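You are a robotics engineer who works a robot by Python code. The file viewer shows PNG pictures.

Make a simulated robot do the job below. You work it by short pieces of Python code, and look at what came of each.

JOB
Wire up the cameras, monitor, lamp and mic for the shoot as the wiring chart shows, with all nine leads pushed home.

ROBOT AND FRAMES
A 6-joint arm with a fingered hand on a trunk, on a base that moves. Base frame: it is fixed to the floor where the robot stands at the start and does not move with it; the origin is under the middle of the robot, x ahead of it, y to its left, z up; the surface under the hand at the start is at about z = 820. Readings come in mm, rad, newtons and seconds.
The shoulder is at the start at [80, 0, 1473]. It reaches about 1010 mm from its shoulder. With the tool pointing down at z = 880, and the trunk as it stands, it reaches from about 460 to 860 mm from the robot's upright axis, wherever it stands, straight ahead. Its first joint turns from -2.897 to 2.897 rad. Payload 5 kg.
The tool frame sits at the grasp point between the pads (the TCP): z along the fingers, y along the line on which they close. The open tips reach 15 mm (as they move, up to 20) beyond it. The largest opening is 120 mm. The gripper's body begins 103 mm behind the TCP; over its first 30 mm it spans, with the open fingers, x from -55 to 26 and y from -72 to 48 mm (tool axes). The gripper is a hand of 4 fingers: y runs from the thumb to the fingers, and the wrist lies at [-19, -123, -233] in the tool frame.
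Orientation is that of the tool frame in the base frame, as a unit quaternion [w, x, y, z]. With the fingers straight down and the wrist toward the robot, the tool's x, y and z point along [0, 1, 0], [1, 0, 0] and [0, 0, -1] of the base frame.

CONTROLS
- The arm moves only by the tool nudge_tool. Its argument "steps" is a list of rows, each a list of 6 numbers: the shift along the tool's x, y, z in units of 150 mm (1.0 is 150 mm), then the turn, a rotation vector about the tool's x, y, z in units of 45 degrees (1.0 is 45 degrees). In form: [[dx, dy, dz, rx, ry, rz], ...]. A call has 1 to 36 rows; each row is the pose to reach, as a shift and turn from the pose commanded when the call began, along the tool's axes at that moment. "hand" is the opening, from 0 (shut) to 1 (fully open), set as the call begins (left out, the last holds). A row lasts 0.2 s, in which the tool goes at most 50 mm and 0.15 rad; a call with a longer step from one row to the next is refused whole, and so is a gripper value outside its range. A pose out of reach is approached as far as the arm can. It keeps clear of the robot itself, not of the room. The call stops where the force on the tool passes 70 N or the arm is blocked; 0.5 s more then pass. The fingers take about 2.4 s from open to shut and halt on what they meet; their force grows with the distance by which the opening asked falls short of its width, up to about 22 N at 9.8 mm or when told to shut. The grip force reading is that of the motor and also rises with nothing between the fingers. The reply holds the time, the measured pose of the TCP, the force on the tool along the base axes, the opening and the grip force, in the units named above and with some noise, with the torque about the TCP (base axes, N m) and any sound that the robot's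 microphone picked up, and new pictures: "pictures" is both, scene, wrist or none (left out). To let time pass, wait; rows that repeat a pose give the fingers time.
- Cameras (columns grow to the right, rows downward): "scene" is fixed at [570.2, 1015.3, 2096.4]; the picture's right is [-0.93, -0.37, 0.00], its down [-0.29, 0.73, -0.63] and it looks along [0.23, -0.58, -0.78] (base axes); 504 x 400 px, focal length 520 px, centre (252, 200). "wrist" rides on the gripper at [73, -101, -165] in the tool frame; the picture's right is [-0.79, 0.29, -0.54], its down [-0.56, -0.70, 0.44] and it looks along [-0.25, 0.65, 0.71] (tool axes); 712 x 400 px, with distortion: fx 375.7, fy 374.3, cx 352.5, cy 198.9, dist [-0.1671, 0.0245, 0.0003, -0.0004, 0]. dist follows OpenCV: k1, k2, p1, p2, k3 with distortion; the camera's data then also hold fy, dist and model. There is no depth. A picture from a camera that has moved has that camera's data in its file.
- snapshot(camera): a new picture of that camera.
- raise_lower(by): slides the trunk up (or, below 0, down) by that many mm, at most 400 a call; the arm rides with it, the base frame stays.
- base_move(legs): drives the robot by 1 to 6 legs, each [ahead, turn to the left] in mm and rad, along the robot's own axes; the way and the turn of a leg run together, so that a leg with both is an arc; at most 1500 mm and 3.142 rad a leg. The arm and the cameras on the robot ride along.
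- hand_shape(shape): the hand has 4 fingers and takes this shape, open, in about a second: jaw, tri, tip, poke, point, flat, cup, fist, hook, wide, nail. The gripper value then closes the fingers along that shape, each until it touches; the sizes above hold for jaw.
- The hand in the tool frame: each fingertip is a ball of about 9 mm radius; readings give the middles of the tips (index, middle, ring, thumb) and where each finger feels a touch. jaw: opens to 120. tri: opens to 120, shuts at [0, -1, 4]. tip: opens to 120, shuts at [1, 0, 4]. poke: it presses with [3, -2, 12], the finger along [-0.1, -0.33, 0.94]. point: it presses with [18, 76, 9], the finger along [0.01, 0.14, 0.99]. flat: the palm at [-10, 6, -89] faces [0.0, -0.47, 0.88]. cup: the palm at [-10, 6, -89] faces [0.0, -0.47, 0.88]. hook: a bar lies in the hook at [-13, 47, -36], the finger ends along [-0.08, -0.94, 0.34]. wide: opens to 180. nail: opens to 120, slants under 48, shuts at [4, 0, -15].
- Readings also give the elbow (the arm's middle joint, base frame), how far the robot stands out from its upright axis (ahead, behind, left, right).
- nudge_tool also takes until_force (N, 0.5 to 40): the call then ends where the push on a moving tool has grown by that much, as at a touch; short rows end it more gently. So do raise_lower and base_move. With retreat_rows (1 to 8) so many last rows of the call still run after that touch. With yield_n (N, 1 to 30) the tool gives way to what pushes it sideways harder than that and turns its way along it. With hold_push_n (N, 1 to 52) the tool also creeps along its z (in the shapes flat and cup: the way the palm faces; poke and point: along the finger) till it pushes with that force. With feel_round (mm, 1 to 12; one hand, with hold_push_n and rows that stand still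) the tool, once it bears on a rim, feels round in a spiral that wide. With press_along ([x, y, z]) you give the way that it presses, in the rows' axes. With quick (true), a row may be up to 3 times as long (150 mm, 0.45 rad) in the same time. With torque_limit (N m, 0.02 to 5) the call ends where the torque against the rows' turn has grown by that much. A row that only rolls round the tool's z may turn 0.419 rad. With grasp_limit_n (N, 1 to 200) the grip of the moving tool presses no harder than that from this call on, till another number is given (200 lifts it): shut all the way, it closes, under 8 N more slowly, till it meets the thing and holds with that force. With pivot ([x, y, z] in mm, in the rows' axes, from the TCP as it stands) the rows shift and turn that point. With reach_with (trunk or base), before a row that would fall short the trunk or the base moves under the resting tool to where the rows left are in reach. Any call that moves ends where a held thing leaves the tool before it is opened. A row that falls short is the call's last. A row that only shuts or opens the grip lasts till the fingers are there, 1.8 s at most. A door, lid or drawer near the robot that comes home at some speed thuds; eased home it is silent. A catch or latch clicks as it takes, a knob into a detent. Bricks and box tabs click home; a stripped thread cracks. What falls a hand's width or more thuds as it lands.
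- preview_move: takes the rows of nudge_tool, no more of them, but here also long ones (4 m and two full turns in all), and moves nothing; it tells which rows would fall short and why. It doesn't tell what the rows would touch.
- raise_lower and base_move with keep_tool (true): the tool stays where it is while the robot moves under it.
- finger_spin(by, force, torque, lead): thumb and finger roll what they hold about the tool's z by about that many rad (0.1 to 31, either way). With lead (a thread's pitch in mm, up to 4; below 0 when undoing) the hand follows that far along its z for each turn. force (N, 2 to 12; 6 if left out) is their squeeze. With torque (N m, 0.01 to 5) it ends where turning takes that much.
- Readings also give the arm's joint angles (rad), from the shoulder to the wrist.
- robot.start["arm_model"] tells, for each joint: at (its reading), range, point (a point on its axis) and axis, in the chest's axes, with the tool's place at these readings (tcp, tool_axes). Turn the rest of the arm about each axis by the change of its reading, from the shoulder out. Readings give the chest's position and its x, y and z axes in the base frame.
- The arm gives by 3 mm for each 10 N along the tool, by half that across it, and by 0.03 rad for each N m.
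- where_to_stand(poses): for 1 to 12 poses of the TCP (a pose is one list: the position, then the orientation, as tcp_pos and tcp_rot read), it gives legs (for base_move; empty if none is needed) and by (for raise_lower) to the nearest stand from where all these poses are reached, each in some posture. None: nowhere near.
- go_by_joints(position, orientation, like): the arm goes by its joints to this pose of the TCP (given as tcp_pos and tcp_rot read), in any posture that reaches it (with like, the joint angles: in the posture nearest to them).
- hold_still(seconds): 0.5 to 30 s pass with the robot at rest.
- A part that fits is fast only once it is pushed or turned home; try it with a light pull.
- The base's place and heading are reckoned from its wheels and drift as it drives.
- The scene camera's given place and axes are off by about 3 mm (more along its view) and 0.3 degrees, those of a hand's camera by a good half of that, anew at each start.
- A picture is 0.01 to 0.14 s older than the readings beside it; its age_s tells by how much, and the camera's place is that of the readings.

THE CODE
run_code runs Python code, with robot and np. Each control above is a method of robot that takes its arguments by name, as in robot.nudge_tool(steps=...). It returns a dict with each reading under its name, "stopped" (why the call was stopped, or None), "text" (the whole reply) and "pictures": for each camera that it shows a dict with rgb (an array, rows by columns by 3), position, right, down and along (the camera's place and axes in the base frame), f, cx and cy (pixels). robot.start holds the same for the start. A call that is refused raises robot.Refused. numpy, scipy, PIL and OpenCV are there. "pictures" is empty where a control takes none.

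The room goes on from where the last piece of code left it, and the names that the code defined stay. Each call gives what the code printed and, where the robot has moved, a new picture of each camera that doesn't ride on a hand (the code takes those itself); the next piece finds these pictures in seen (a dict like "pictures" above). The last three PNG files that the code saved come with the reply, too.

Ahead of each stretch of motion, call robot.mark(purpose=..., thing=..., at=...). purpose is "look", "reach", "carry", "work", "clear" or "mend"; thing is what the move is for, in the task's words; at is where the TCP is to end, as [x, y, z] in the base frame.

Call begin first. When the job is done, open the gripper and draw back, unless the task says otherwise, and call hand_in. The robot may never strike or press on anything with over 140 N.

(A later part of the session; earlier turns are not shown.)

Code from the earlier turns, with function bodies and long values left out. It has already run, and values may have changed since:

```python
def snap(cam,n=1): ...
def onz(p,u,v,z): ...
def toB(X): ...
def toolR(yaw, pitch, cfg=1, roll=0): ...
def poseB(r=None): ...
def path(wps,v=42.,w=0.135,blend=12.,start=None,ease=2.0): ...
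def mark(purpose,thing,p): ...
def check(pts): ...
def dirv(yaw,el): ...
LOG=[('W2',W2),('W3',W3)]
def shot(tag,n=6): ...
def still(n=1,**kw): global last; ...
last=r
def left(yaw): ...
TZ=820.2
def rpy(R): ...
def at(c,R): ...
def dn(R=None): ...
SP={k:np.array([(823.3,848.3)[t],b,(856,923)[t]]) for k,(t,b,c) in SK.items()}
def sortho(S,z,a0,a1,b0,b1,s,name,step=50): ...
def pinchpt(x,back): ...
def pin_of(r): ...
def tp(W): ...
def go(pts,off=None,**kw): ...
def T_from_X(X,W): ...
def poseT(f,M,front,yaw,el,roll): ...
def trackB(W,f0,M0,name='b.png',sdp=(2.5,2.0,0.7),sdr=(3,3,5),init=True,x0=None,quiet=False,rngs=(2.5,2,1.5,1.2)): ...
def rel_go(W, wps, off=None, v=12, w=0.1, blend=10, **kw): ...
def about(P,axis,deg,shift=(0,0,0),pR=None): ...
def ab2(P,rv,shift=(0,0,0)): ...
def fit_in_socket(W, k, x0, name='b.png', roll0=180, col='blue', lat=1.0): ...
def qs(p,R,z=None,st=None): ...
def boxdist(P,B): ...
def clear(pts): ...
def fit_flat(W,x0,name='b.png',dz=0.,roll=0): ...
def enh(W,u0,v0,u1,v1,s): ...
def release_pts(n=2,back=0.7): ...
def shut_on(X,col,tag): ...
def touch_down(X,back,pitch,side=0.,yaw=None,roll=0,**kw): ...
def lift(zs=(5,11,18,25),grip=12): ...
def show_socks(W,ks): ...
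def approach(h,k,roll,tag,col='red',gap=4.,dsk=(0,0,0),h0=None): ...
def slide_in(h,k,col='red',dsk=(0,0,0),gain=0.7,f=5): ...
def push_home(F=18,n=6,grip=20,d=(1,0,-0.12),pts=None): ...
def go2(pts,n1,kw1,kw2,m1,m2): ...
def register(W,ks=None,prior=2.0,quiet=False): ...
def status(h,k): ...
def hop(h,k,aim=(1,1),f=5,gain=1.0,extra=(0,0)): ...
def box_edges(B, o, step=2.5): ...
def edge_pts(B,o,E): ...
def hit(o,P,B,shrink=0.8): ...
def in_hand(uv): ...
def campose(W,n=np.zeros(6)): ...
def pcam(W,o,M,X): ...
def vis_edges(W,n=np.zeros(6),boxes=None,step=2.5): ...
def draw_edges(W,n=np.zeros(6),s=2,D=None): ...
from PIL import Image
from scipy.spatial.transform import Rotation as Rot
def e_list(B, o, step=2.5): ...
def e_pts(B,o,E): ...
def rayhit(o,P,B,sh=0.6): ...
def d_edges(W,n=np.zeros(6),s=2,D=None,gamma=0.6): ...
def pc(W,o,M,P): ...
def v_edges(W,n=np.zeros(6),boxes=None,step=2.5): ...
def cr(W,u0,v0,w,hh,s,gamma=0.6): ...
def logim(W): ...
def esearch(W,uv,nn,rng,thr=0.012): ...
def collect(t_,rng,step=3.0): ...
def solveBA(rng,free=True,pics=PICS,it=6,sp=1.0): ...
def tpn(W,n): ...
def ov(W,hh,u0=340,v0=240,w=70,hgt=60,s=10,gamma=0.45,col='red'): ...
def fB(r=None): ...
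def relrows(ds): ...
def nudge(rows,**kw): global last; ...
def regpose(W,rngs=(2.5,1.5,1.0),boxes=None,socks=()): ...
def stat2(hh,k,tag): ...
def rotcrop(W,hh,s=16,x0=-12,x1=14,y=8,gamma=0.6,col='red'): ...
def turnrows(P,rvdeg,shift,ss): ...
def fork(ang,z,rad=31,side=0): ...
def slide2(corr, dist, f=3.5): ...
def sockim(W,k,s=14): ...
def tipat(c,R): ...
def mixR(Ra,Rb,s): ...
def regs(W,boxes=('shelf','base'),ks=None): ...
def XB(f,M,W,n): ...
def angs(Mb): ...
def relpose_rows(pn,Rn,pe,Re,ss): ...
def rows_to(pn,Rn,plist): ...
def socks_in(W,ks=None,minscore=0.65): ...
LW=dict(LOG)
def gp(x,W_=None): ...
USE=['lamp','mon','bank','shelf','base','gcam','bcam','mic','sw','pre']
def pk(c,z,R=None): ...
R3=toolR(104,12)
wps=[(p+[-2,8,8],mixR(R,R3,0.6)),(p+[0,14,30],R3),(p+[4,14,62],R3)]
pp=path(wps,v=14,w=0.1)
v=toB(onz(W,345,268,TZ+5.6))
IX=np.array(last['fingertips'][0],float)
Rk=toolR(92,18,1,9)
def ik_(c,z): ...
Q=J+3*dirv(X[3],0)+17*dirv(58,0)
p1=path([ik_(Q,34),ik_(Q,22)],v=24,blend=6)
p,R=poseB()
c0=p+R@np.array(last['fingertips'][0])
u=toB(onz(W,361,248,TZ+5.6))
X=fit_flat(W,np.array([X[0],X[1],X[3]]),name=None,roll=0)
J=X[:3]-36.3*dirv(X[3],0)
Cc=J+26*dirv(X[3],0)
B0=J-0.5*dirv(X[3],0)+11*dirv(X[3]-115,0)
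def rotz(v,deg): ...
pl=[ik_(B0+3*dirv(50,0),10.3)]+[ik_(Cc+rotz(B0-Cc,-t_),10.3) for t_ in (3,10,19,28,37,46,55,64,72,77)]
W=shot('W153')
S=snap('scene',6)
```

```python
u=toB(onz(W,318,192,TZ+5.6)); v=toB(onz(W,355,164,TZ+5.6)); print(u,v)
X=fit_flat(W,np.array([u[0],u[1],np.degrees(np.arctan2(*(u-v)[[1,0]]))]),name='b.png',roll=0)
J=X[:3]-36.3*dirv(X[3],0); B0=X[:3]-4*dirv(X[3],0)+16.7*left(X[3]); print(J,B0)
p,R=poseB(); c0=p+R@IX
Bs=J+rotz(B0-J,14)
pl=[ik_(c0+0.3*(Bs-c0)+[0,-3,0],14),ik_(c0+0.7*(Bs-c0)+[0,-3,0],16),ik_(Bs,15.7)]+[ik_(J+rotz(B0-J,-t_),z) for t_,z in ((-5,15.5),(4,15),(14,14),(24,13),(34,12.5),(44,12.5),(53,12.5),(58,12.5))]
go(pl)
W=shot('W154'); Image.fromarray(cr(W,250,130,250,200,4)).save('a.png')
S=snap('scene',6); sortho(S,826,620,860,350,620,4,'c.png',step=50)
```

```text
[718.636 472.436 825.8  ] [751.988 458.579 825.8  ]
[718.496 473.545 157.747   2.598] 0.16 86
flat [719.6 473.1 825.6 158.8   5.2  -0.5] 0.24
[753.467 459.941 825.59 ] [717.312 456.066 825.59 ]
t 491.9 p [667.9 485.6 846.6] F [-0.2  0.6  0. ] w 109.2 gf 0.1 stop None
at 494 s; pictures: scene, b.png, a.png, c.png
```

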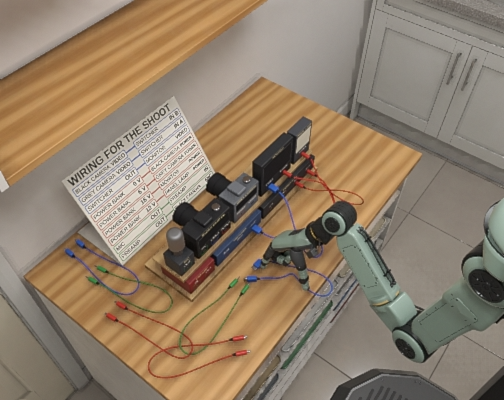

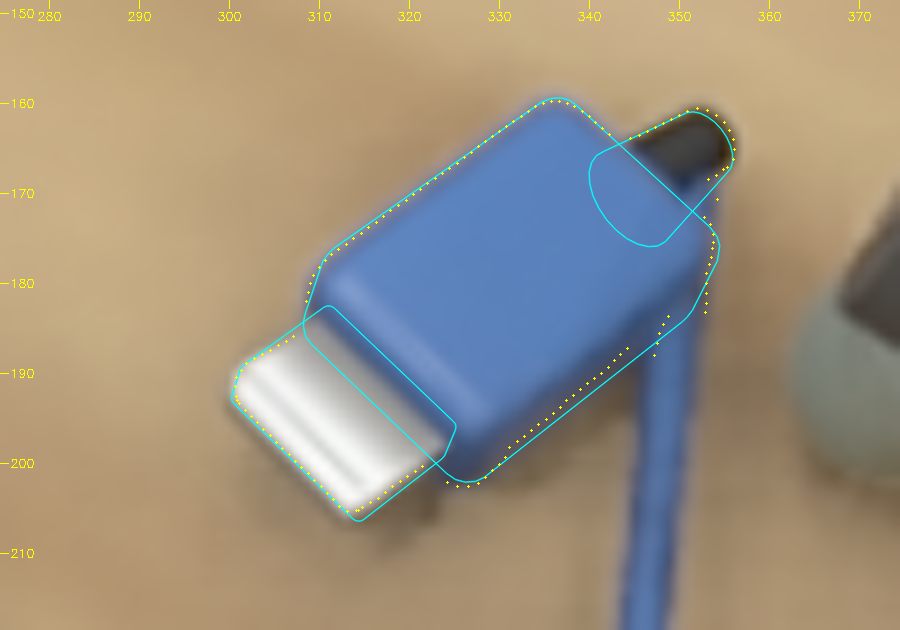

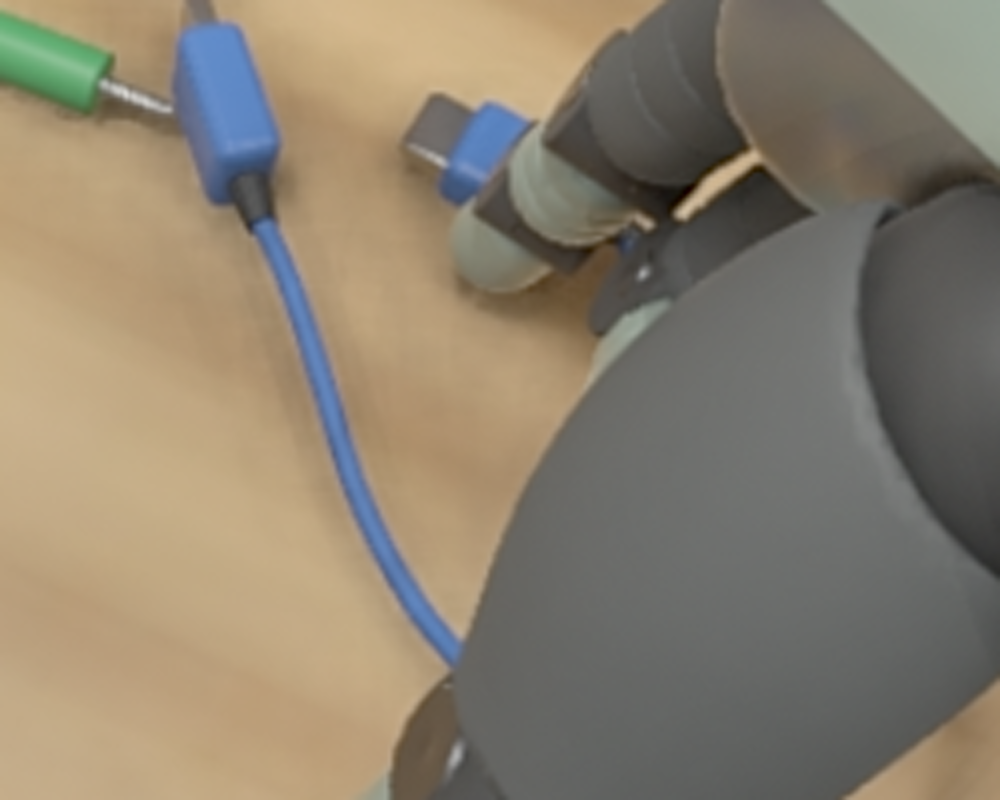

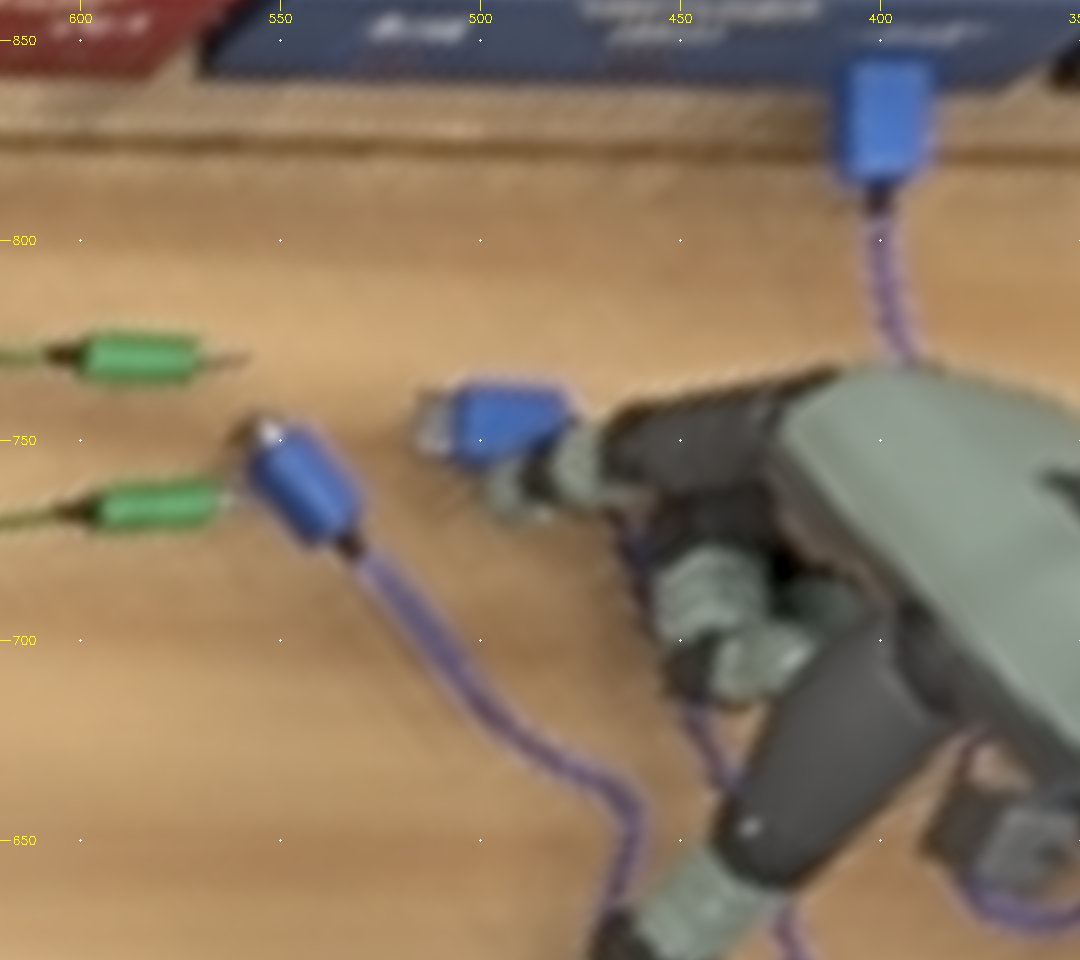

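```python
u=(toB(onz(W,361,165,TZ+11))); print(u)
B0=np.array([755.5+17.5,480.5,0]); p,R=poseB(); c0=p+R@IX
d=dirv(203,0)
pl=[ik_(c0+[-1.5,-1,0],19),ik_(c0+[3,-2,0],24.5),ik_(0.5*(c0+B0)+[2,0,0],26),ik_(B0+[0,1,0],24),ik_(B0+[4,2,0],18),ik_(B0+[3,2,0],12.5)]+[ik_(B0+d*s,11.5) for s in (2,8,15,22,27,29)]
go(pl)
W=shot('W155')
u=toB(onz(W,322,245,TZ+5.6))
Image.fromarray(cr(W,250,130,250,200,4)).save('a.png')
```

```text
[749.876 504.855 831.2  ]
t 498.2 p [677.9 465.3 844.7] F [-0.1 -0.1  0.4] w 109.2 gf 0.0 stop None
at 499 s; pictures: scene, a.png
```

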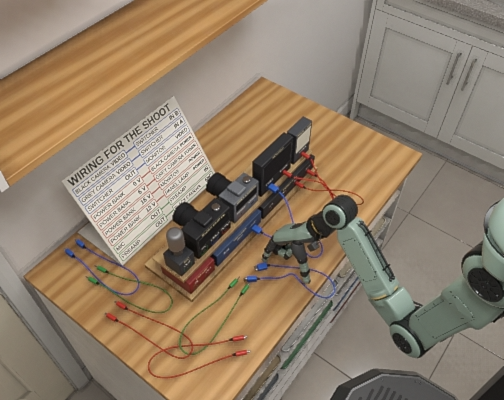

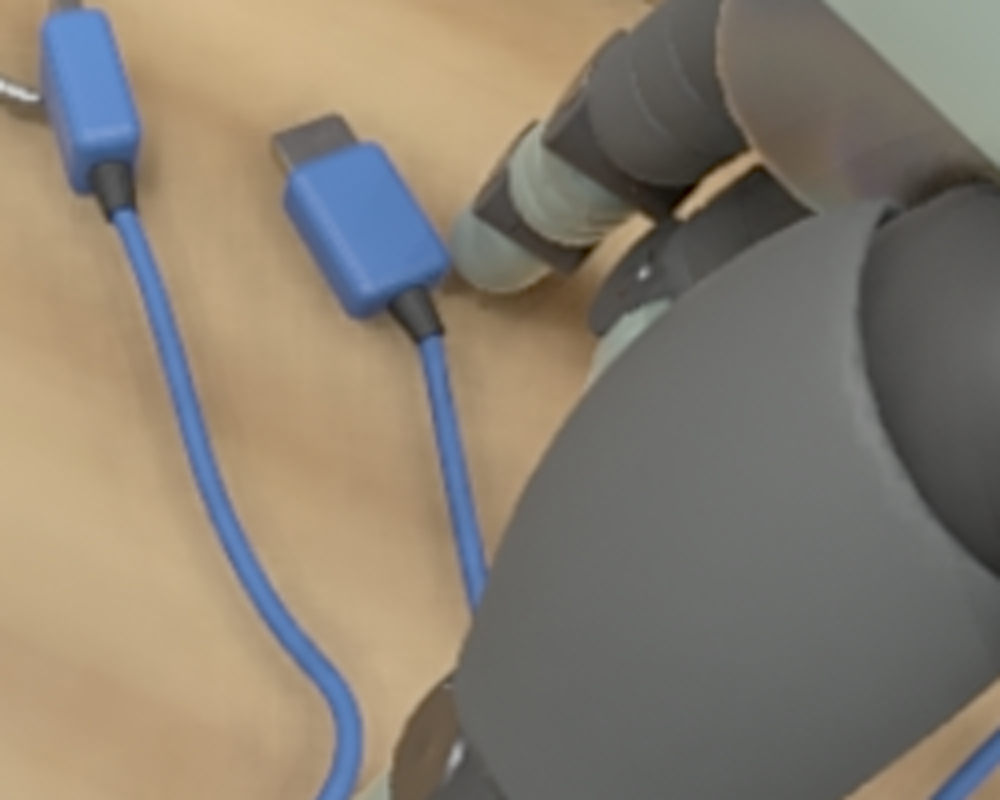

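```python
u=toB(onz(W,333,174,TZ+5.6)); v=toB(onz(W,357,213,TZ+5.6)); print(u,v)
X=fit_flat(W,np.array([u[0],u[1],np.degrees(np.arctan2(*(u-v)[[1,0]]))]),name='b.png',roll=0)
for uv,z in (((280,183),9),((292,215),7),((303,255),5),((322,290),3),((337,312),3)): 
    q=toB(onz(W,*uv,TZ+z)); print(np.round(q,1),'along',round((q-X[:3])@dirv(X[3],0),1),'left',round((q-X[:3])@left(X[3]),1))
for t_ in ('W90','W91','W93','W94','W95','W97','W99','W100','W101'):
    r_=LW[t_]['r']; print(t_,r_['width'],r_['finger_force'],np.round(np.array(r_['fingertips'])[[0,3]],1).tolist(),r_.get('touch'))
ims=[cr(LW[t_],280,205,120,100,4) for t_ in ['W91','W93','W94','W95','W96','W97','W98','W99','W100','W101','W101','W101']]
Image.fromarray(np.vstack([np.hstack(ims[0:4]),np.hstack(ims[4:8]),np.hstack(ims[8:12])])).save('a.png')
```

```text
[745.768 499.408 825.8  ] [725.376 473.376 825.8  ]
[747.732 501.722  51.777   0.198] 0.32 98
flat [748.2 501.1 823.8  51.2  -1.   -0.1] 0.12
[719.7 527.2 829.2] along 2.5 left 38.5
[703.4 510.5 827.2] along -20.8 left 40.8
[682.9 493.1 825.2] along -47.1 left 45.9
[668.5 473.9 823.2] along -71.1 left 45.1
[660.  460.6 823.2] along -86.8 left 43.4
W90 33.3 0.2 [[4.8, 26.3, -15.2], [2.5, -27.0, -16.3]] None
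W91 15.1 5.0 [[5.7, 15.2, -14.7], [2.4, -19.0, -16.8]] [[4.9, 7.8, -14.3], None, None, [1.3, -13.2, -14.0]]
W93 13.3 5.0 [[5.2, 13.7, -15.6], [3.3, -18.5, -16.3]] [[4.1, 7.9, -14.0], None, None, [2.9, -10.7, -15.6]]
W94 13.3 5.5 [[5.2, 13.7, -15.6], [3.4, -20.2, -16.0]] [[4.2, 7.0, -13.7], None, None, [3.4, -11.5, -16.7]]
W95 12.0 7.8 [[5.6, 14.1, -14.1], [4.3, -18.5, -16.4]] [[4.3, 8.2, -11.7], None, None, [2.8, -11.4, -13.8]]
W97 12.2 14.6 [[5.5, 14.2, -14.9], [4.4, -18.5, -16.6]] [[3.6, 8.1, -11.3], None, None, [3.3, -10.6, -13.7]]
W99 11.8 14.4 [[5.2, 14.4, -14.1], [1.3, -18.0, -16.7]] [[0.5, 7.6, -9.9], None, None, [0.1, -11.3, -13.5]]
W100 11.0 20.2 [[4.2, 15.0, -13.6], [0.6, -18.0, -16.5]] [[0.6, 7.9, -9.3], None, None, [-0.8, -9.9, -13.4]]
W101 11.7 22.3 [[4.8, 14.5, -14.0], [-0.8, -17.6, -18.4]] [[2.7, 9.6, -11.1], None, None, [1.3, -10.2, -12.9]]
at 499 s; pictures: b.png, a.png
```

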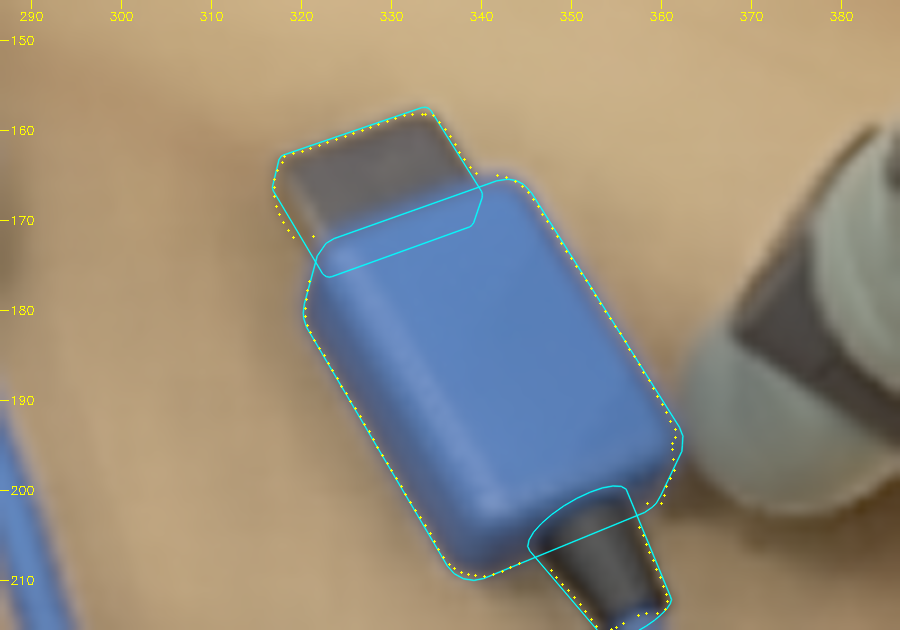

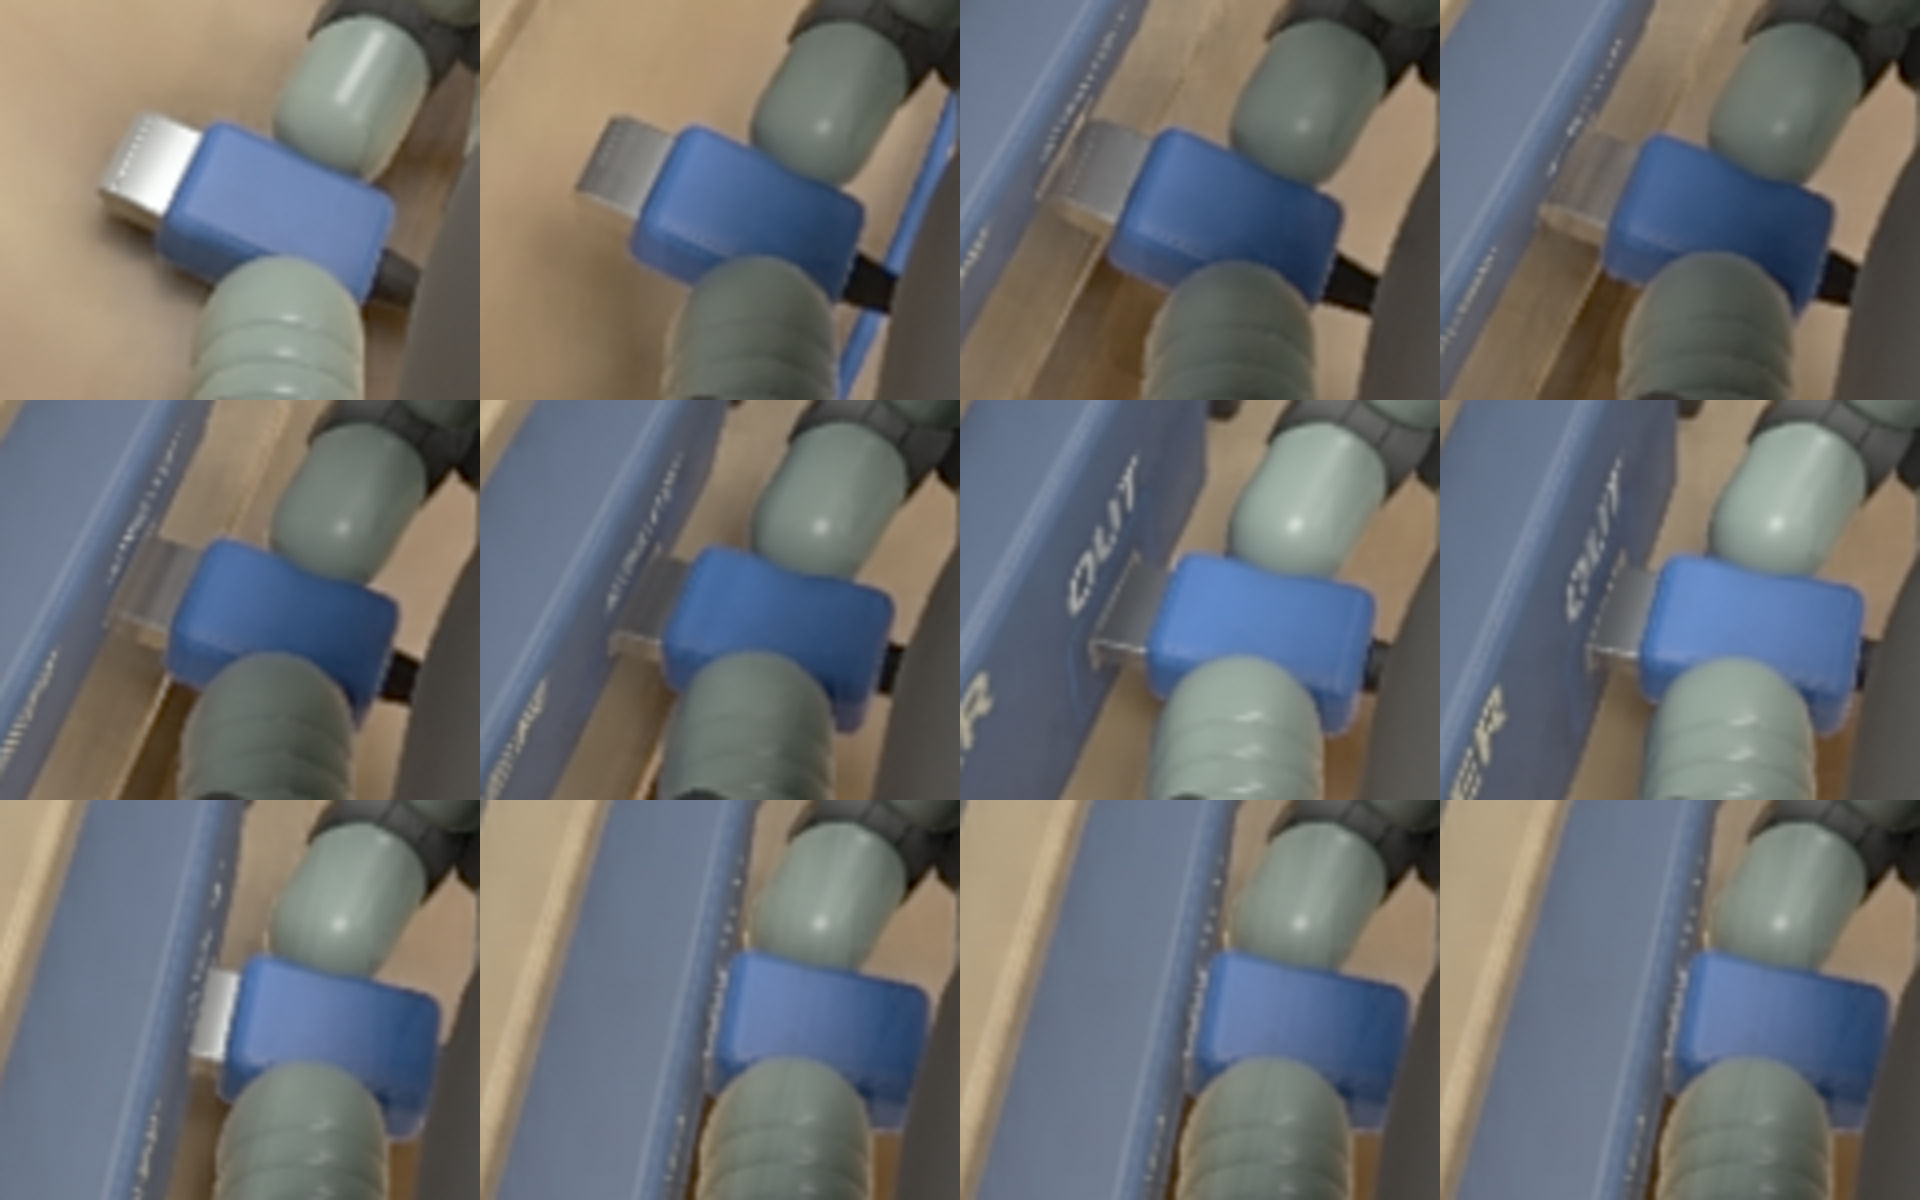

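```python
X[2]=TZ+5.6
c=pinchpt(X,22); Rg=toolR(X[3]-3,22,1,2.5); p,R=poseB()
wps=[(p+[2,0,22],R),at([c[0],c[1],TZ+40],mixR(R,Rg,0.8)),at([c[0],c[1],TZ+27],Rg)]
pp=path(wps,v=14,w=0.11,blend=8); check(pp); clear(pp)
mark('reach','blue lead for switcher IN B',at([c[0],c[1],TZ+10.5],Rg)[0])
go(pp,hand=33/120)
W=shot('W156')
X=fit_flat(W,np.array([X[0],X[1],X[3]]),name='b.png',roll=0)
Image.fromarray(cr(W,200,130,300,270,3.5)).save('a.png')
```

```text
n 10 qmin [ 0.01  0.    2.1  -0.18 -1.8  -0.01] qmax [ 0.31  0.12  2.14  0.39 -1.43  0.86] nan 0 maxstep 0.13
clearance cam, wrist, body [168. 213.  70.] at rows [9 0 9]
t 501.6 p [738.1 485.6 832.8] F [-0.1  0.8  0.3] w 33.6 gf 0.0 stop None
[747.494 501.518  46.852   0.12 ] 0.35 90
flat [747.5 501.2 825.4  44.6   0.    0.2] 0.12
at 502 s; pictures: scene, b.png, a.png
```

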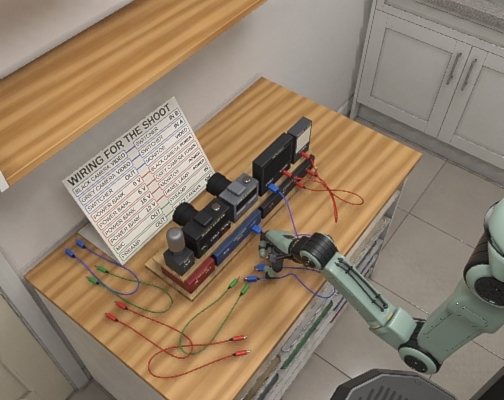

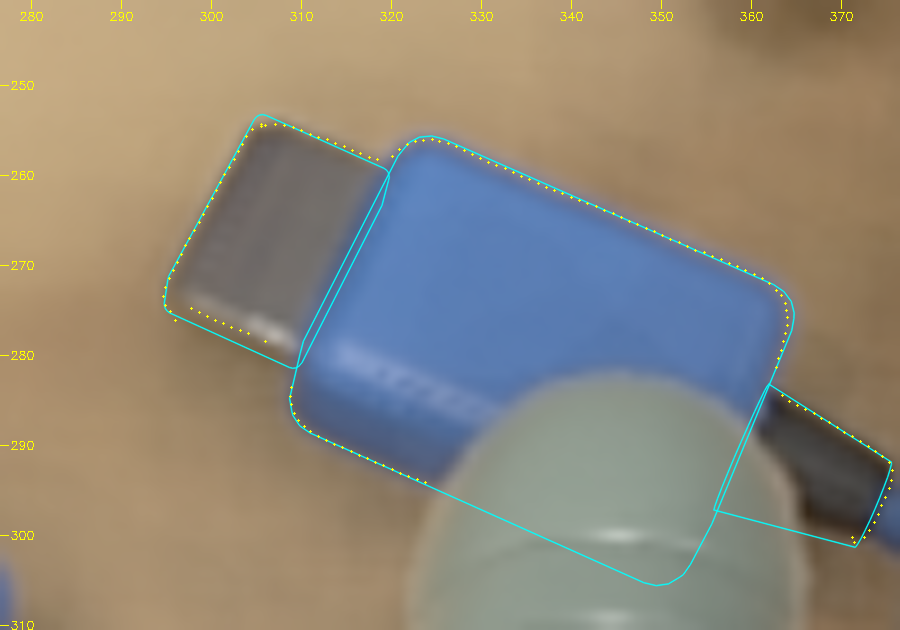

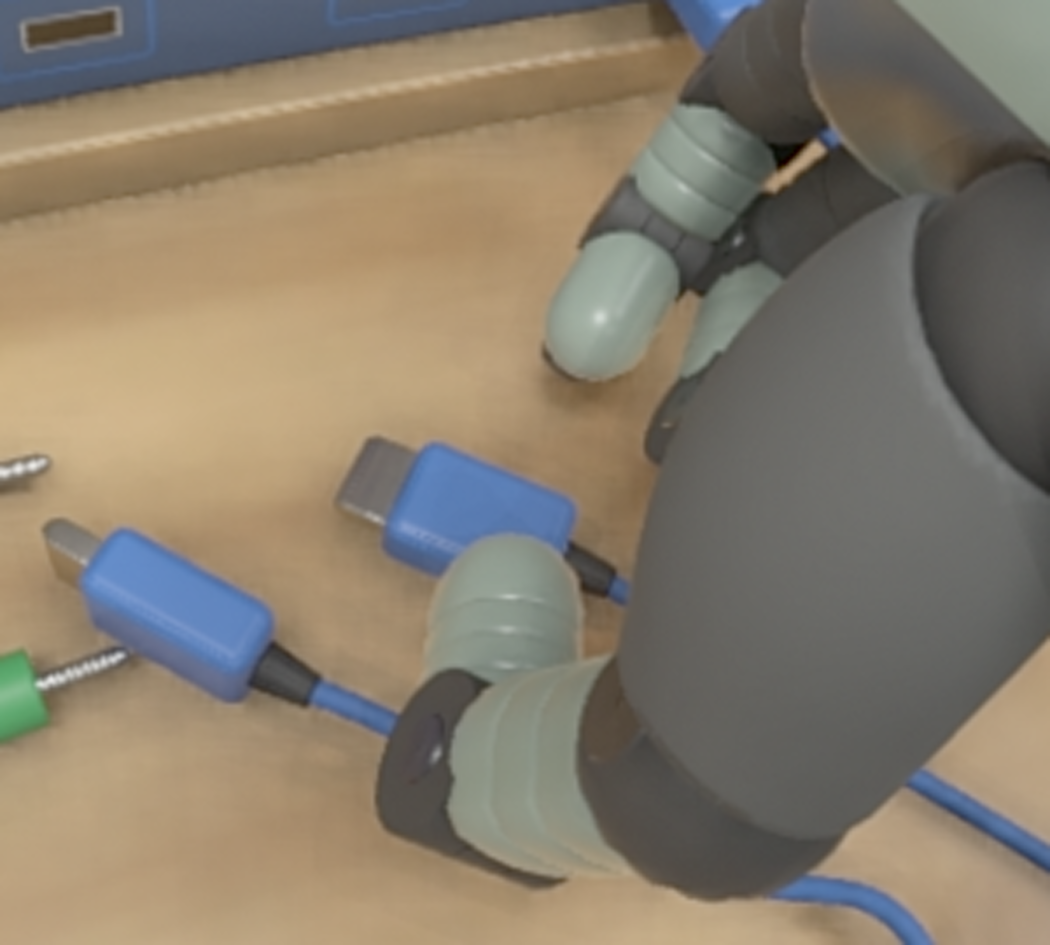

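```python
touch_down(X,22.0,22,0.0,yaw=X[3]-4,roll=2.5)
still(2,hand=0,grasp_limit_n=6,hold_push_n=2.5,press_along=dn())
still(2,hand=0,grasp_limit_n=15,hold_push_n=2.5,press_along=dn())
W=shot('W157')
X=fit_flat(W,np.array([X[0],X[1],X[3]]),name='b.png',roll=0)
f0,M0=T_from_X(X,W); print(np.round(M0.T@(pin_of(last)-f0),1),np.round(np.array(last['fingertips'])[[0,3]],1))
Image.fromarray(cr(W,200,130,300,270,3.5)).save('a.png')
```

```text
t 503.3 p [733.7 487.3 816.5] F [0.2 0.1 1.4] w 33.0 gf 0.1 stop stopped in row 6: the force on the tool changed by as much as was asked; the commanded pose now lies on the row's line, as far along as the tool got
   | touch: [[-3.2, 20.5, -7.3], -, -, -]
   | stopped in row 6: the force on the tool changed by as much as was asked; the commanded pose now lies on the row's line, as far along as the tool got
pinch [731.8 484.5 832.4] aim [731.9 485.8 825.4] tips z [10.4, 14.0]
t 505.6 p [732.9 488.7 814.3] F [-0.1  0.5  2.6] w 13.3 gf 5.7 stop None
   | mean force: [-0.4, -0.09, 2.37]
   | touch: [[1.9, 9.4, -10.5], -, -, [3.0, -10.5, -16.3]]
t 506.2 p [733.  488.6 814.4] F [-0.3 -1.1  3.4] w 12.6 gf 15.0 stop None
   | mean force: [-0.43, -0.32, 2.94]
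   | touch: [[1.6, 8.5, -10.1], -, -, [2.6, -10.8, -14.8]]
[746.369 504.304  46.24   -0.367] 0.53 77
flat [746.5 504.  825.6  43.3   0.1   5.6] 0.13
[-22.1  -0.2   4.4] [[  4.8  13.9 -13.8]
 [  3.4 -19.3 -16.2]]
at 506 s; pictures: scene, b.png, a.png
```

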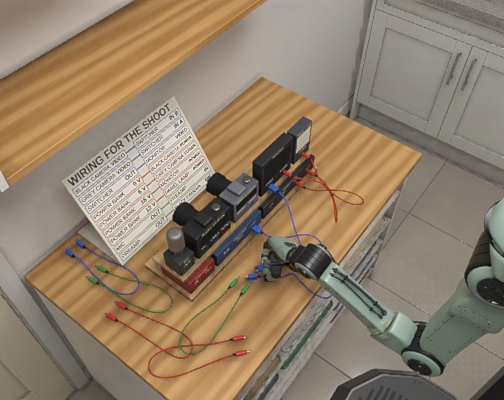

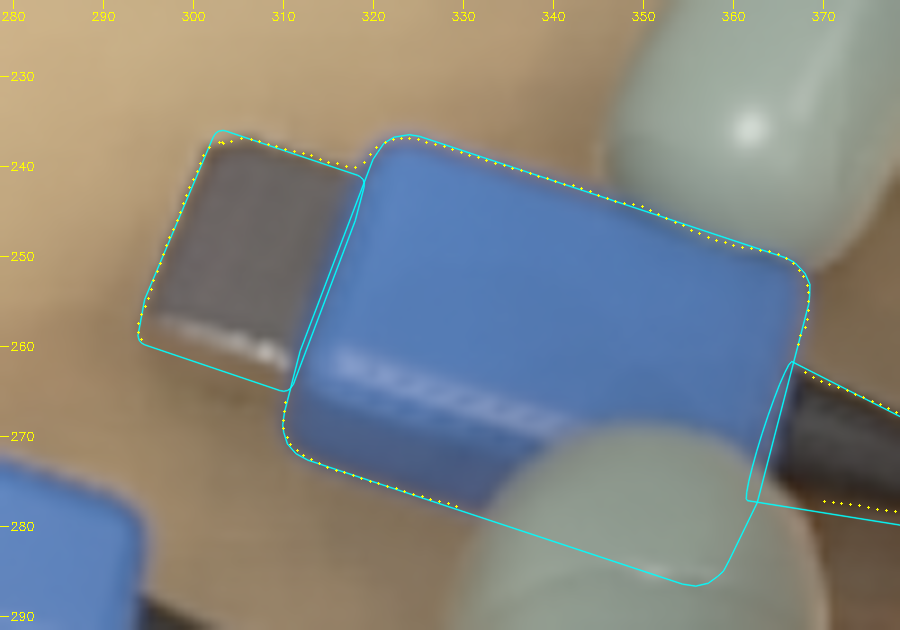

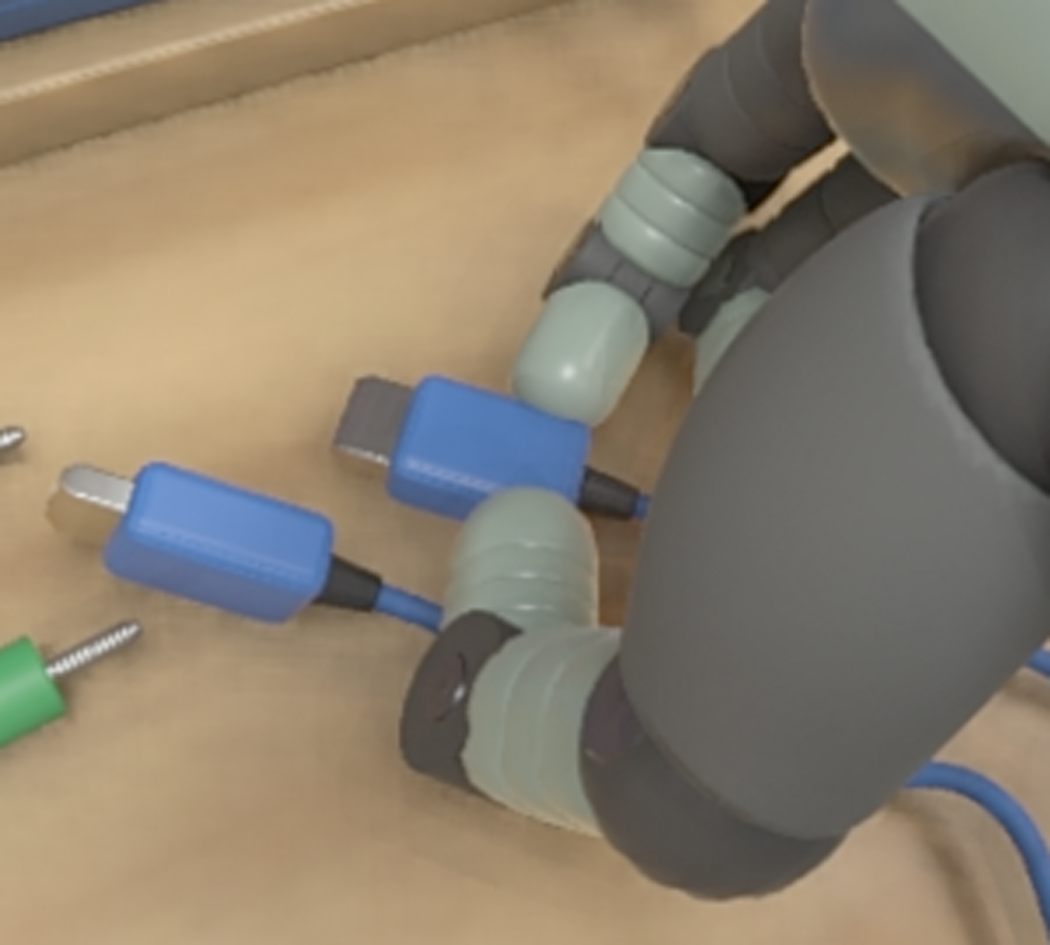

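```python
k='IN_B'
X[5]=3; f0,M0=T_from_X(X,W)
pe,Re=poseT(f0,M0,SP[k]+[-9.5-11,0,0.3],0,0,0)
l=lift()
wps=[(pe+[-22,2,2],mixR(l[-1][1],Re,0.85)),(pe,Re)]
pp=path(wps,start=l[-1],v=16,w=0.11,blend=12); clear(l+pp); check(l+pp); print(np.round(rpy(Re),1))
mark('carry','blue lead into switcher IN B',pe)
go(l+pp,grasp_limit_n=15,hand=0)
W=shot('W158')
def regA(W,ks=None):
    so=socks_in(W,ks); n,sd,md,cnt=regpose(W,boxes=USE,socks=so,rngs=(2.0,1.2,0.8))
    o,M=campose(W,n); print('reg',np.round(n,1),'sd',np.round(sd[:3],2),round(md,2),cnt,[(k_,np.round(pc(W,o,M,SP[k_][None])[0]-uv,1).tolist()) for k_,uv in so])
    return n
n=regA(W)
f1,M1=trackB(W,f0,M0,name='b.png',sdp=(2.5,0.5,1.5),sdr=(3,4,3))
F,Mb=XB(f1,M1,W,n); print('tip',np.round(F+9.5*Mb[:,0]-SP[k],1),np.round(angs(Mb),1))
Image.fromarray(d_edges(W,n)).save('a.png')
```

```text
clearance cam, wrist, body [ 49. 122.  73.] at rows [12 12  0]
n 13 qmin [-0.23 -0.01  1.76 -0.76 -1.83  1.02] qmax [-0.05  0.29  2.12 -0.3  -1.44  1.73] nan 0 maxstep 0.1
[-2.8 21.8 -0.3]
t 509.4 p [782.7 470.3 845.9] F [-0.  -0.9  0.3] w 10.7 gf 6.1 stop None
   | touch: [[4.1, 7.6, -13.1], -, -, [3.3, -11.1, -16.5]]
reg [ 0.5  2.5 -0.1 -1.8  2.4 -4.7] sd [0.11 0.49 0.34] 0.76 121 []
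change [-0.2 -0.1 -1.2 -0.3 -1.   0.6] sd [0.2 0.2 0.4 1.2 1.7 1. ] res 0.18 | pinch in plug [-21.6  -0.4   4.9] | bench [802.9 472.8 856.2] [0.6 1.  0.1]
tip [-10.7   1.7  -0.4] [0.4 0.9 0. ]
at 509 s; pictures: scene, b.png, a.png
```

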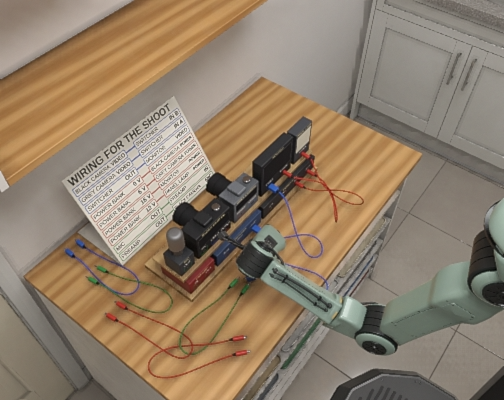

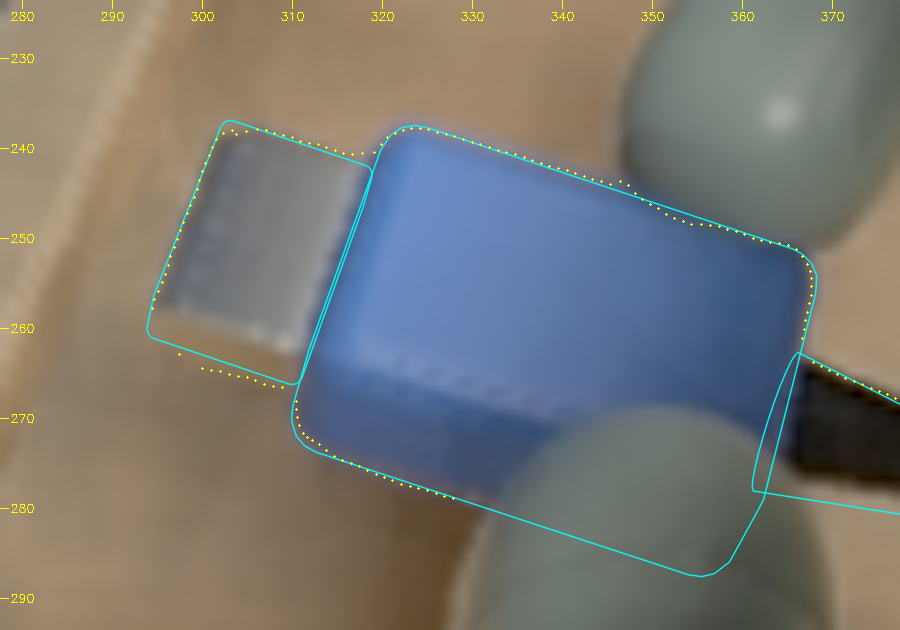

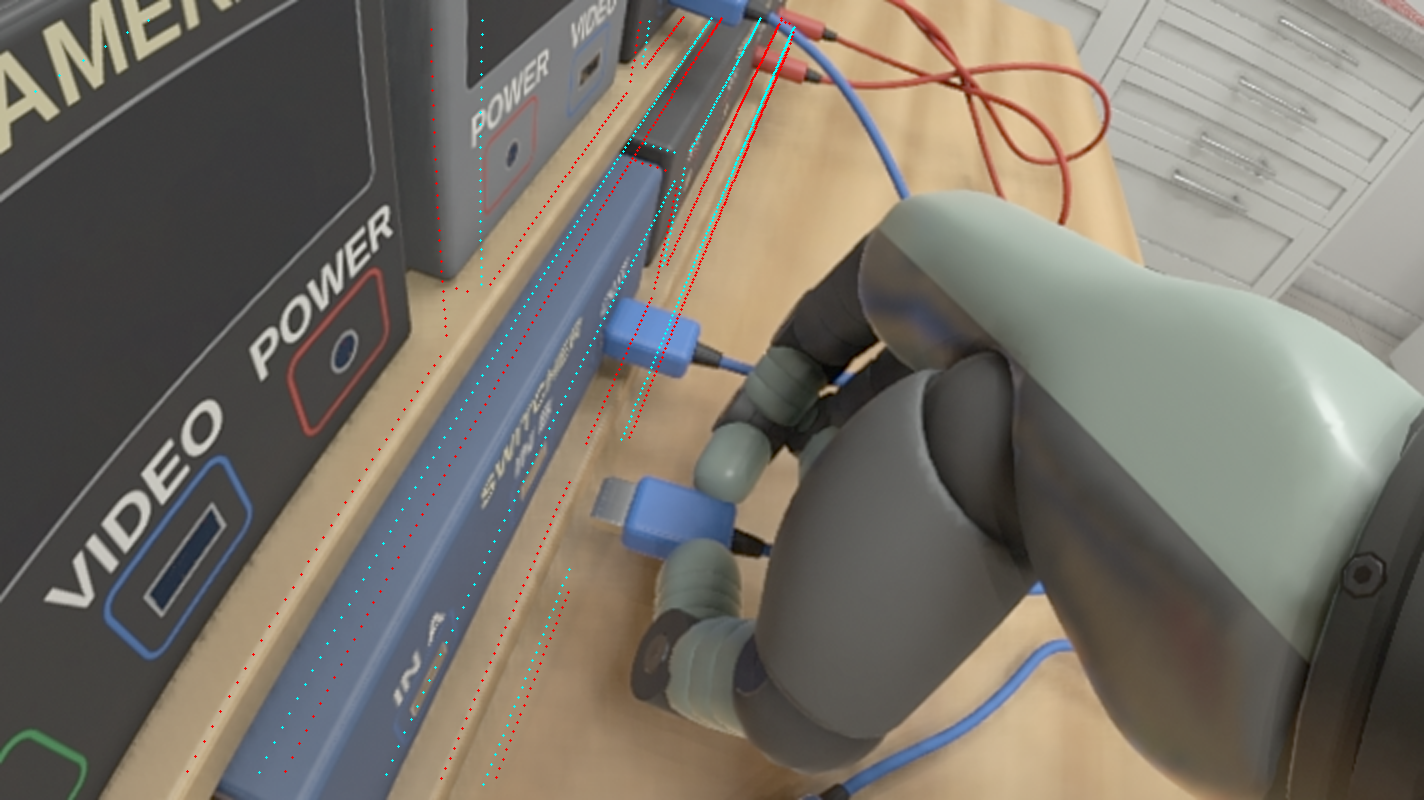

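```python
W=shot('W159'); LW=dict(LOG)
print(np.round(tp(W)[0],1),np.round(toB(W['given']['position']) if isinstance(W['given'],dict) else 0,1),np.round(campose(W)[0],1),last['robot x, y, heading'],last['chest position'])
Image.fromarray(d_edges(W)).save('a.png');Image.fromarray(d_edges(LW['W149'])).save('b.png');Image.fromarray(d_edges(LW['W156'])).save('c.png')
```

```text
[782.7 470.3 845.9] 0 [ 793.1  575.7 1029.1] [270.6, 409.6, -0.23] [270.3, 411.3, 1312.9]
at 509 s; pictures: a.png, b.png, c.png
```

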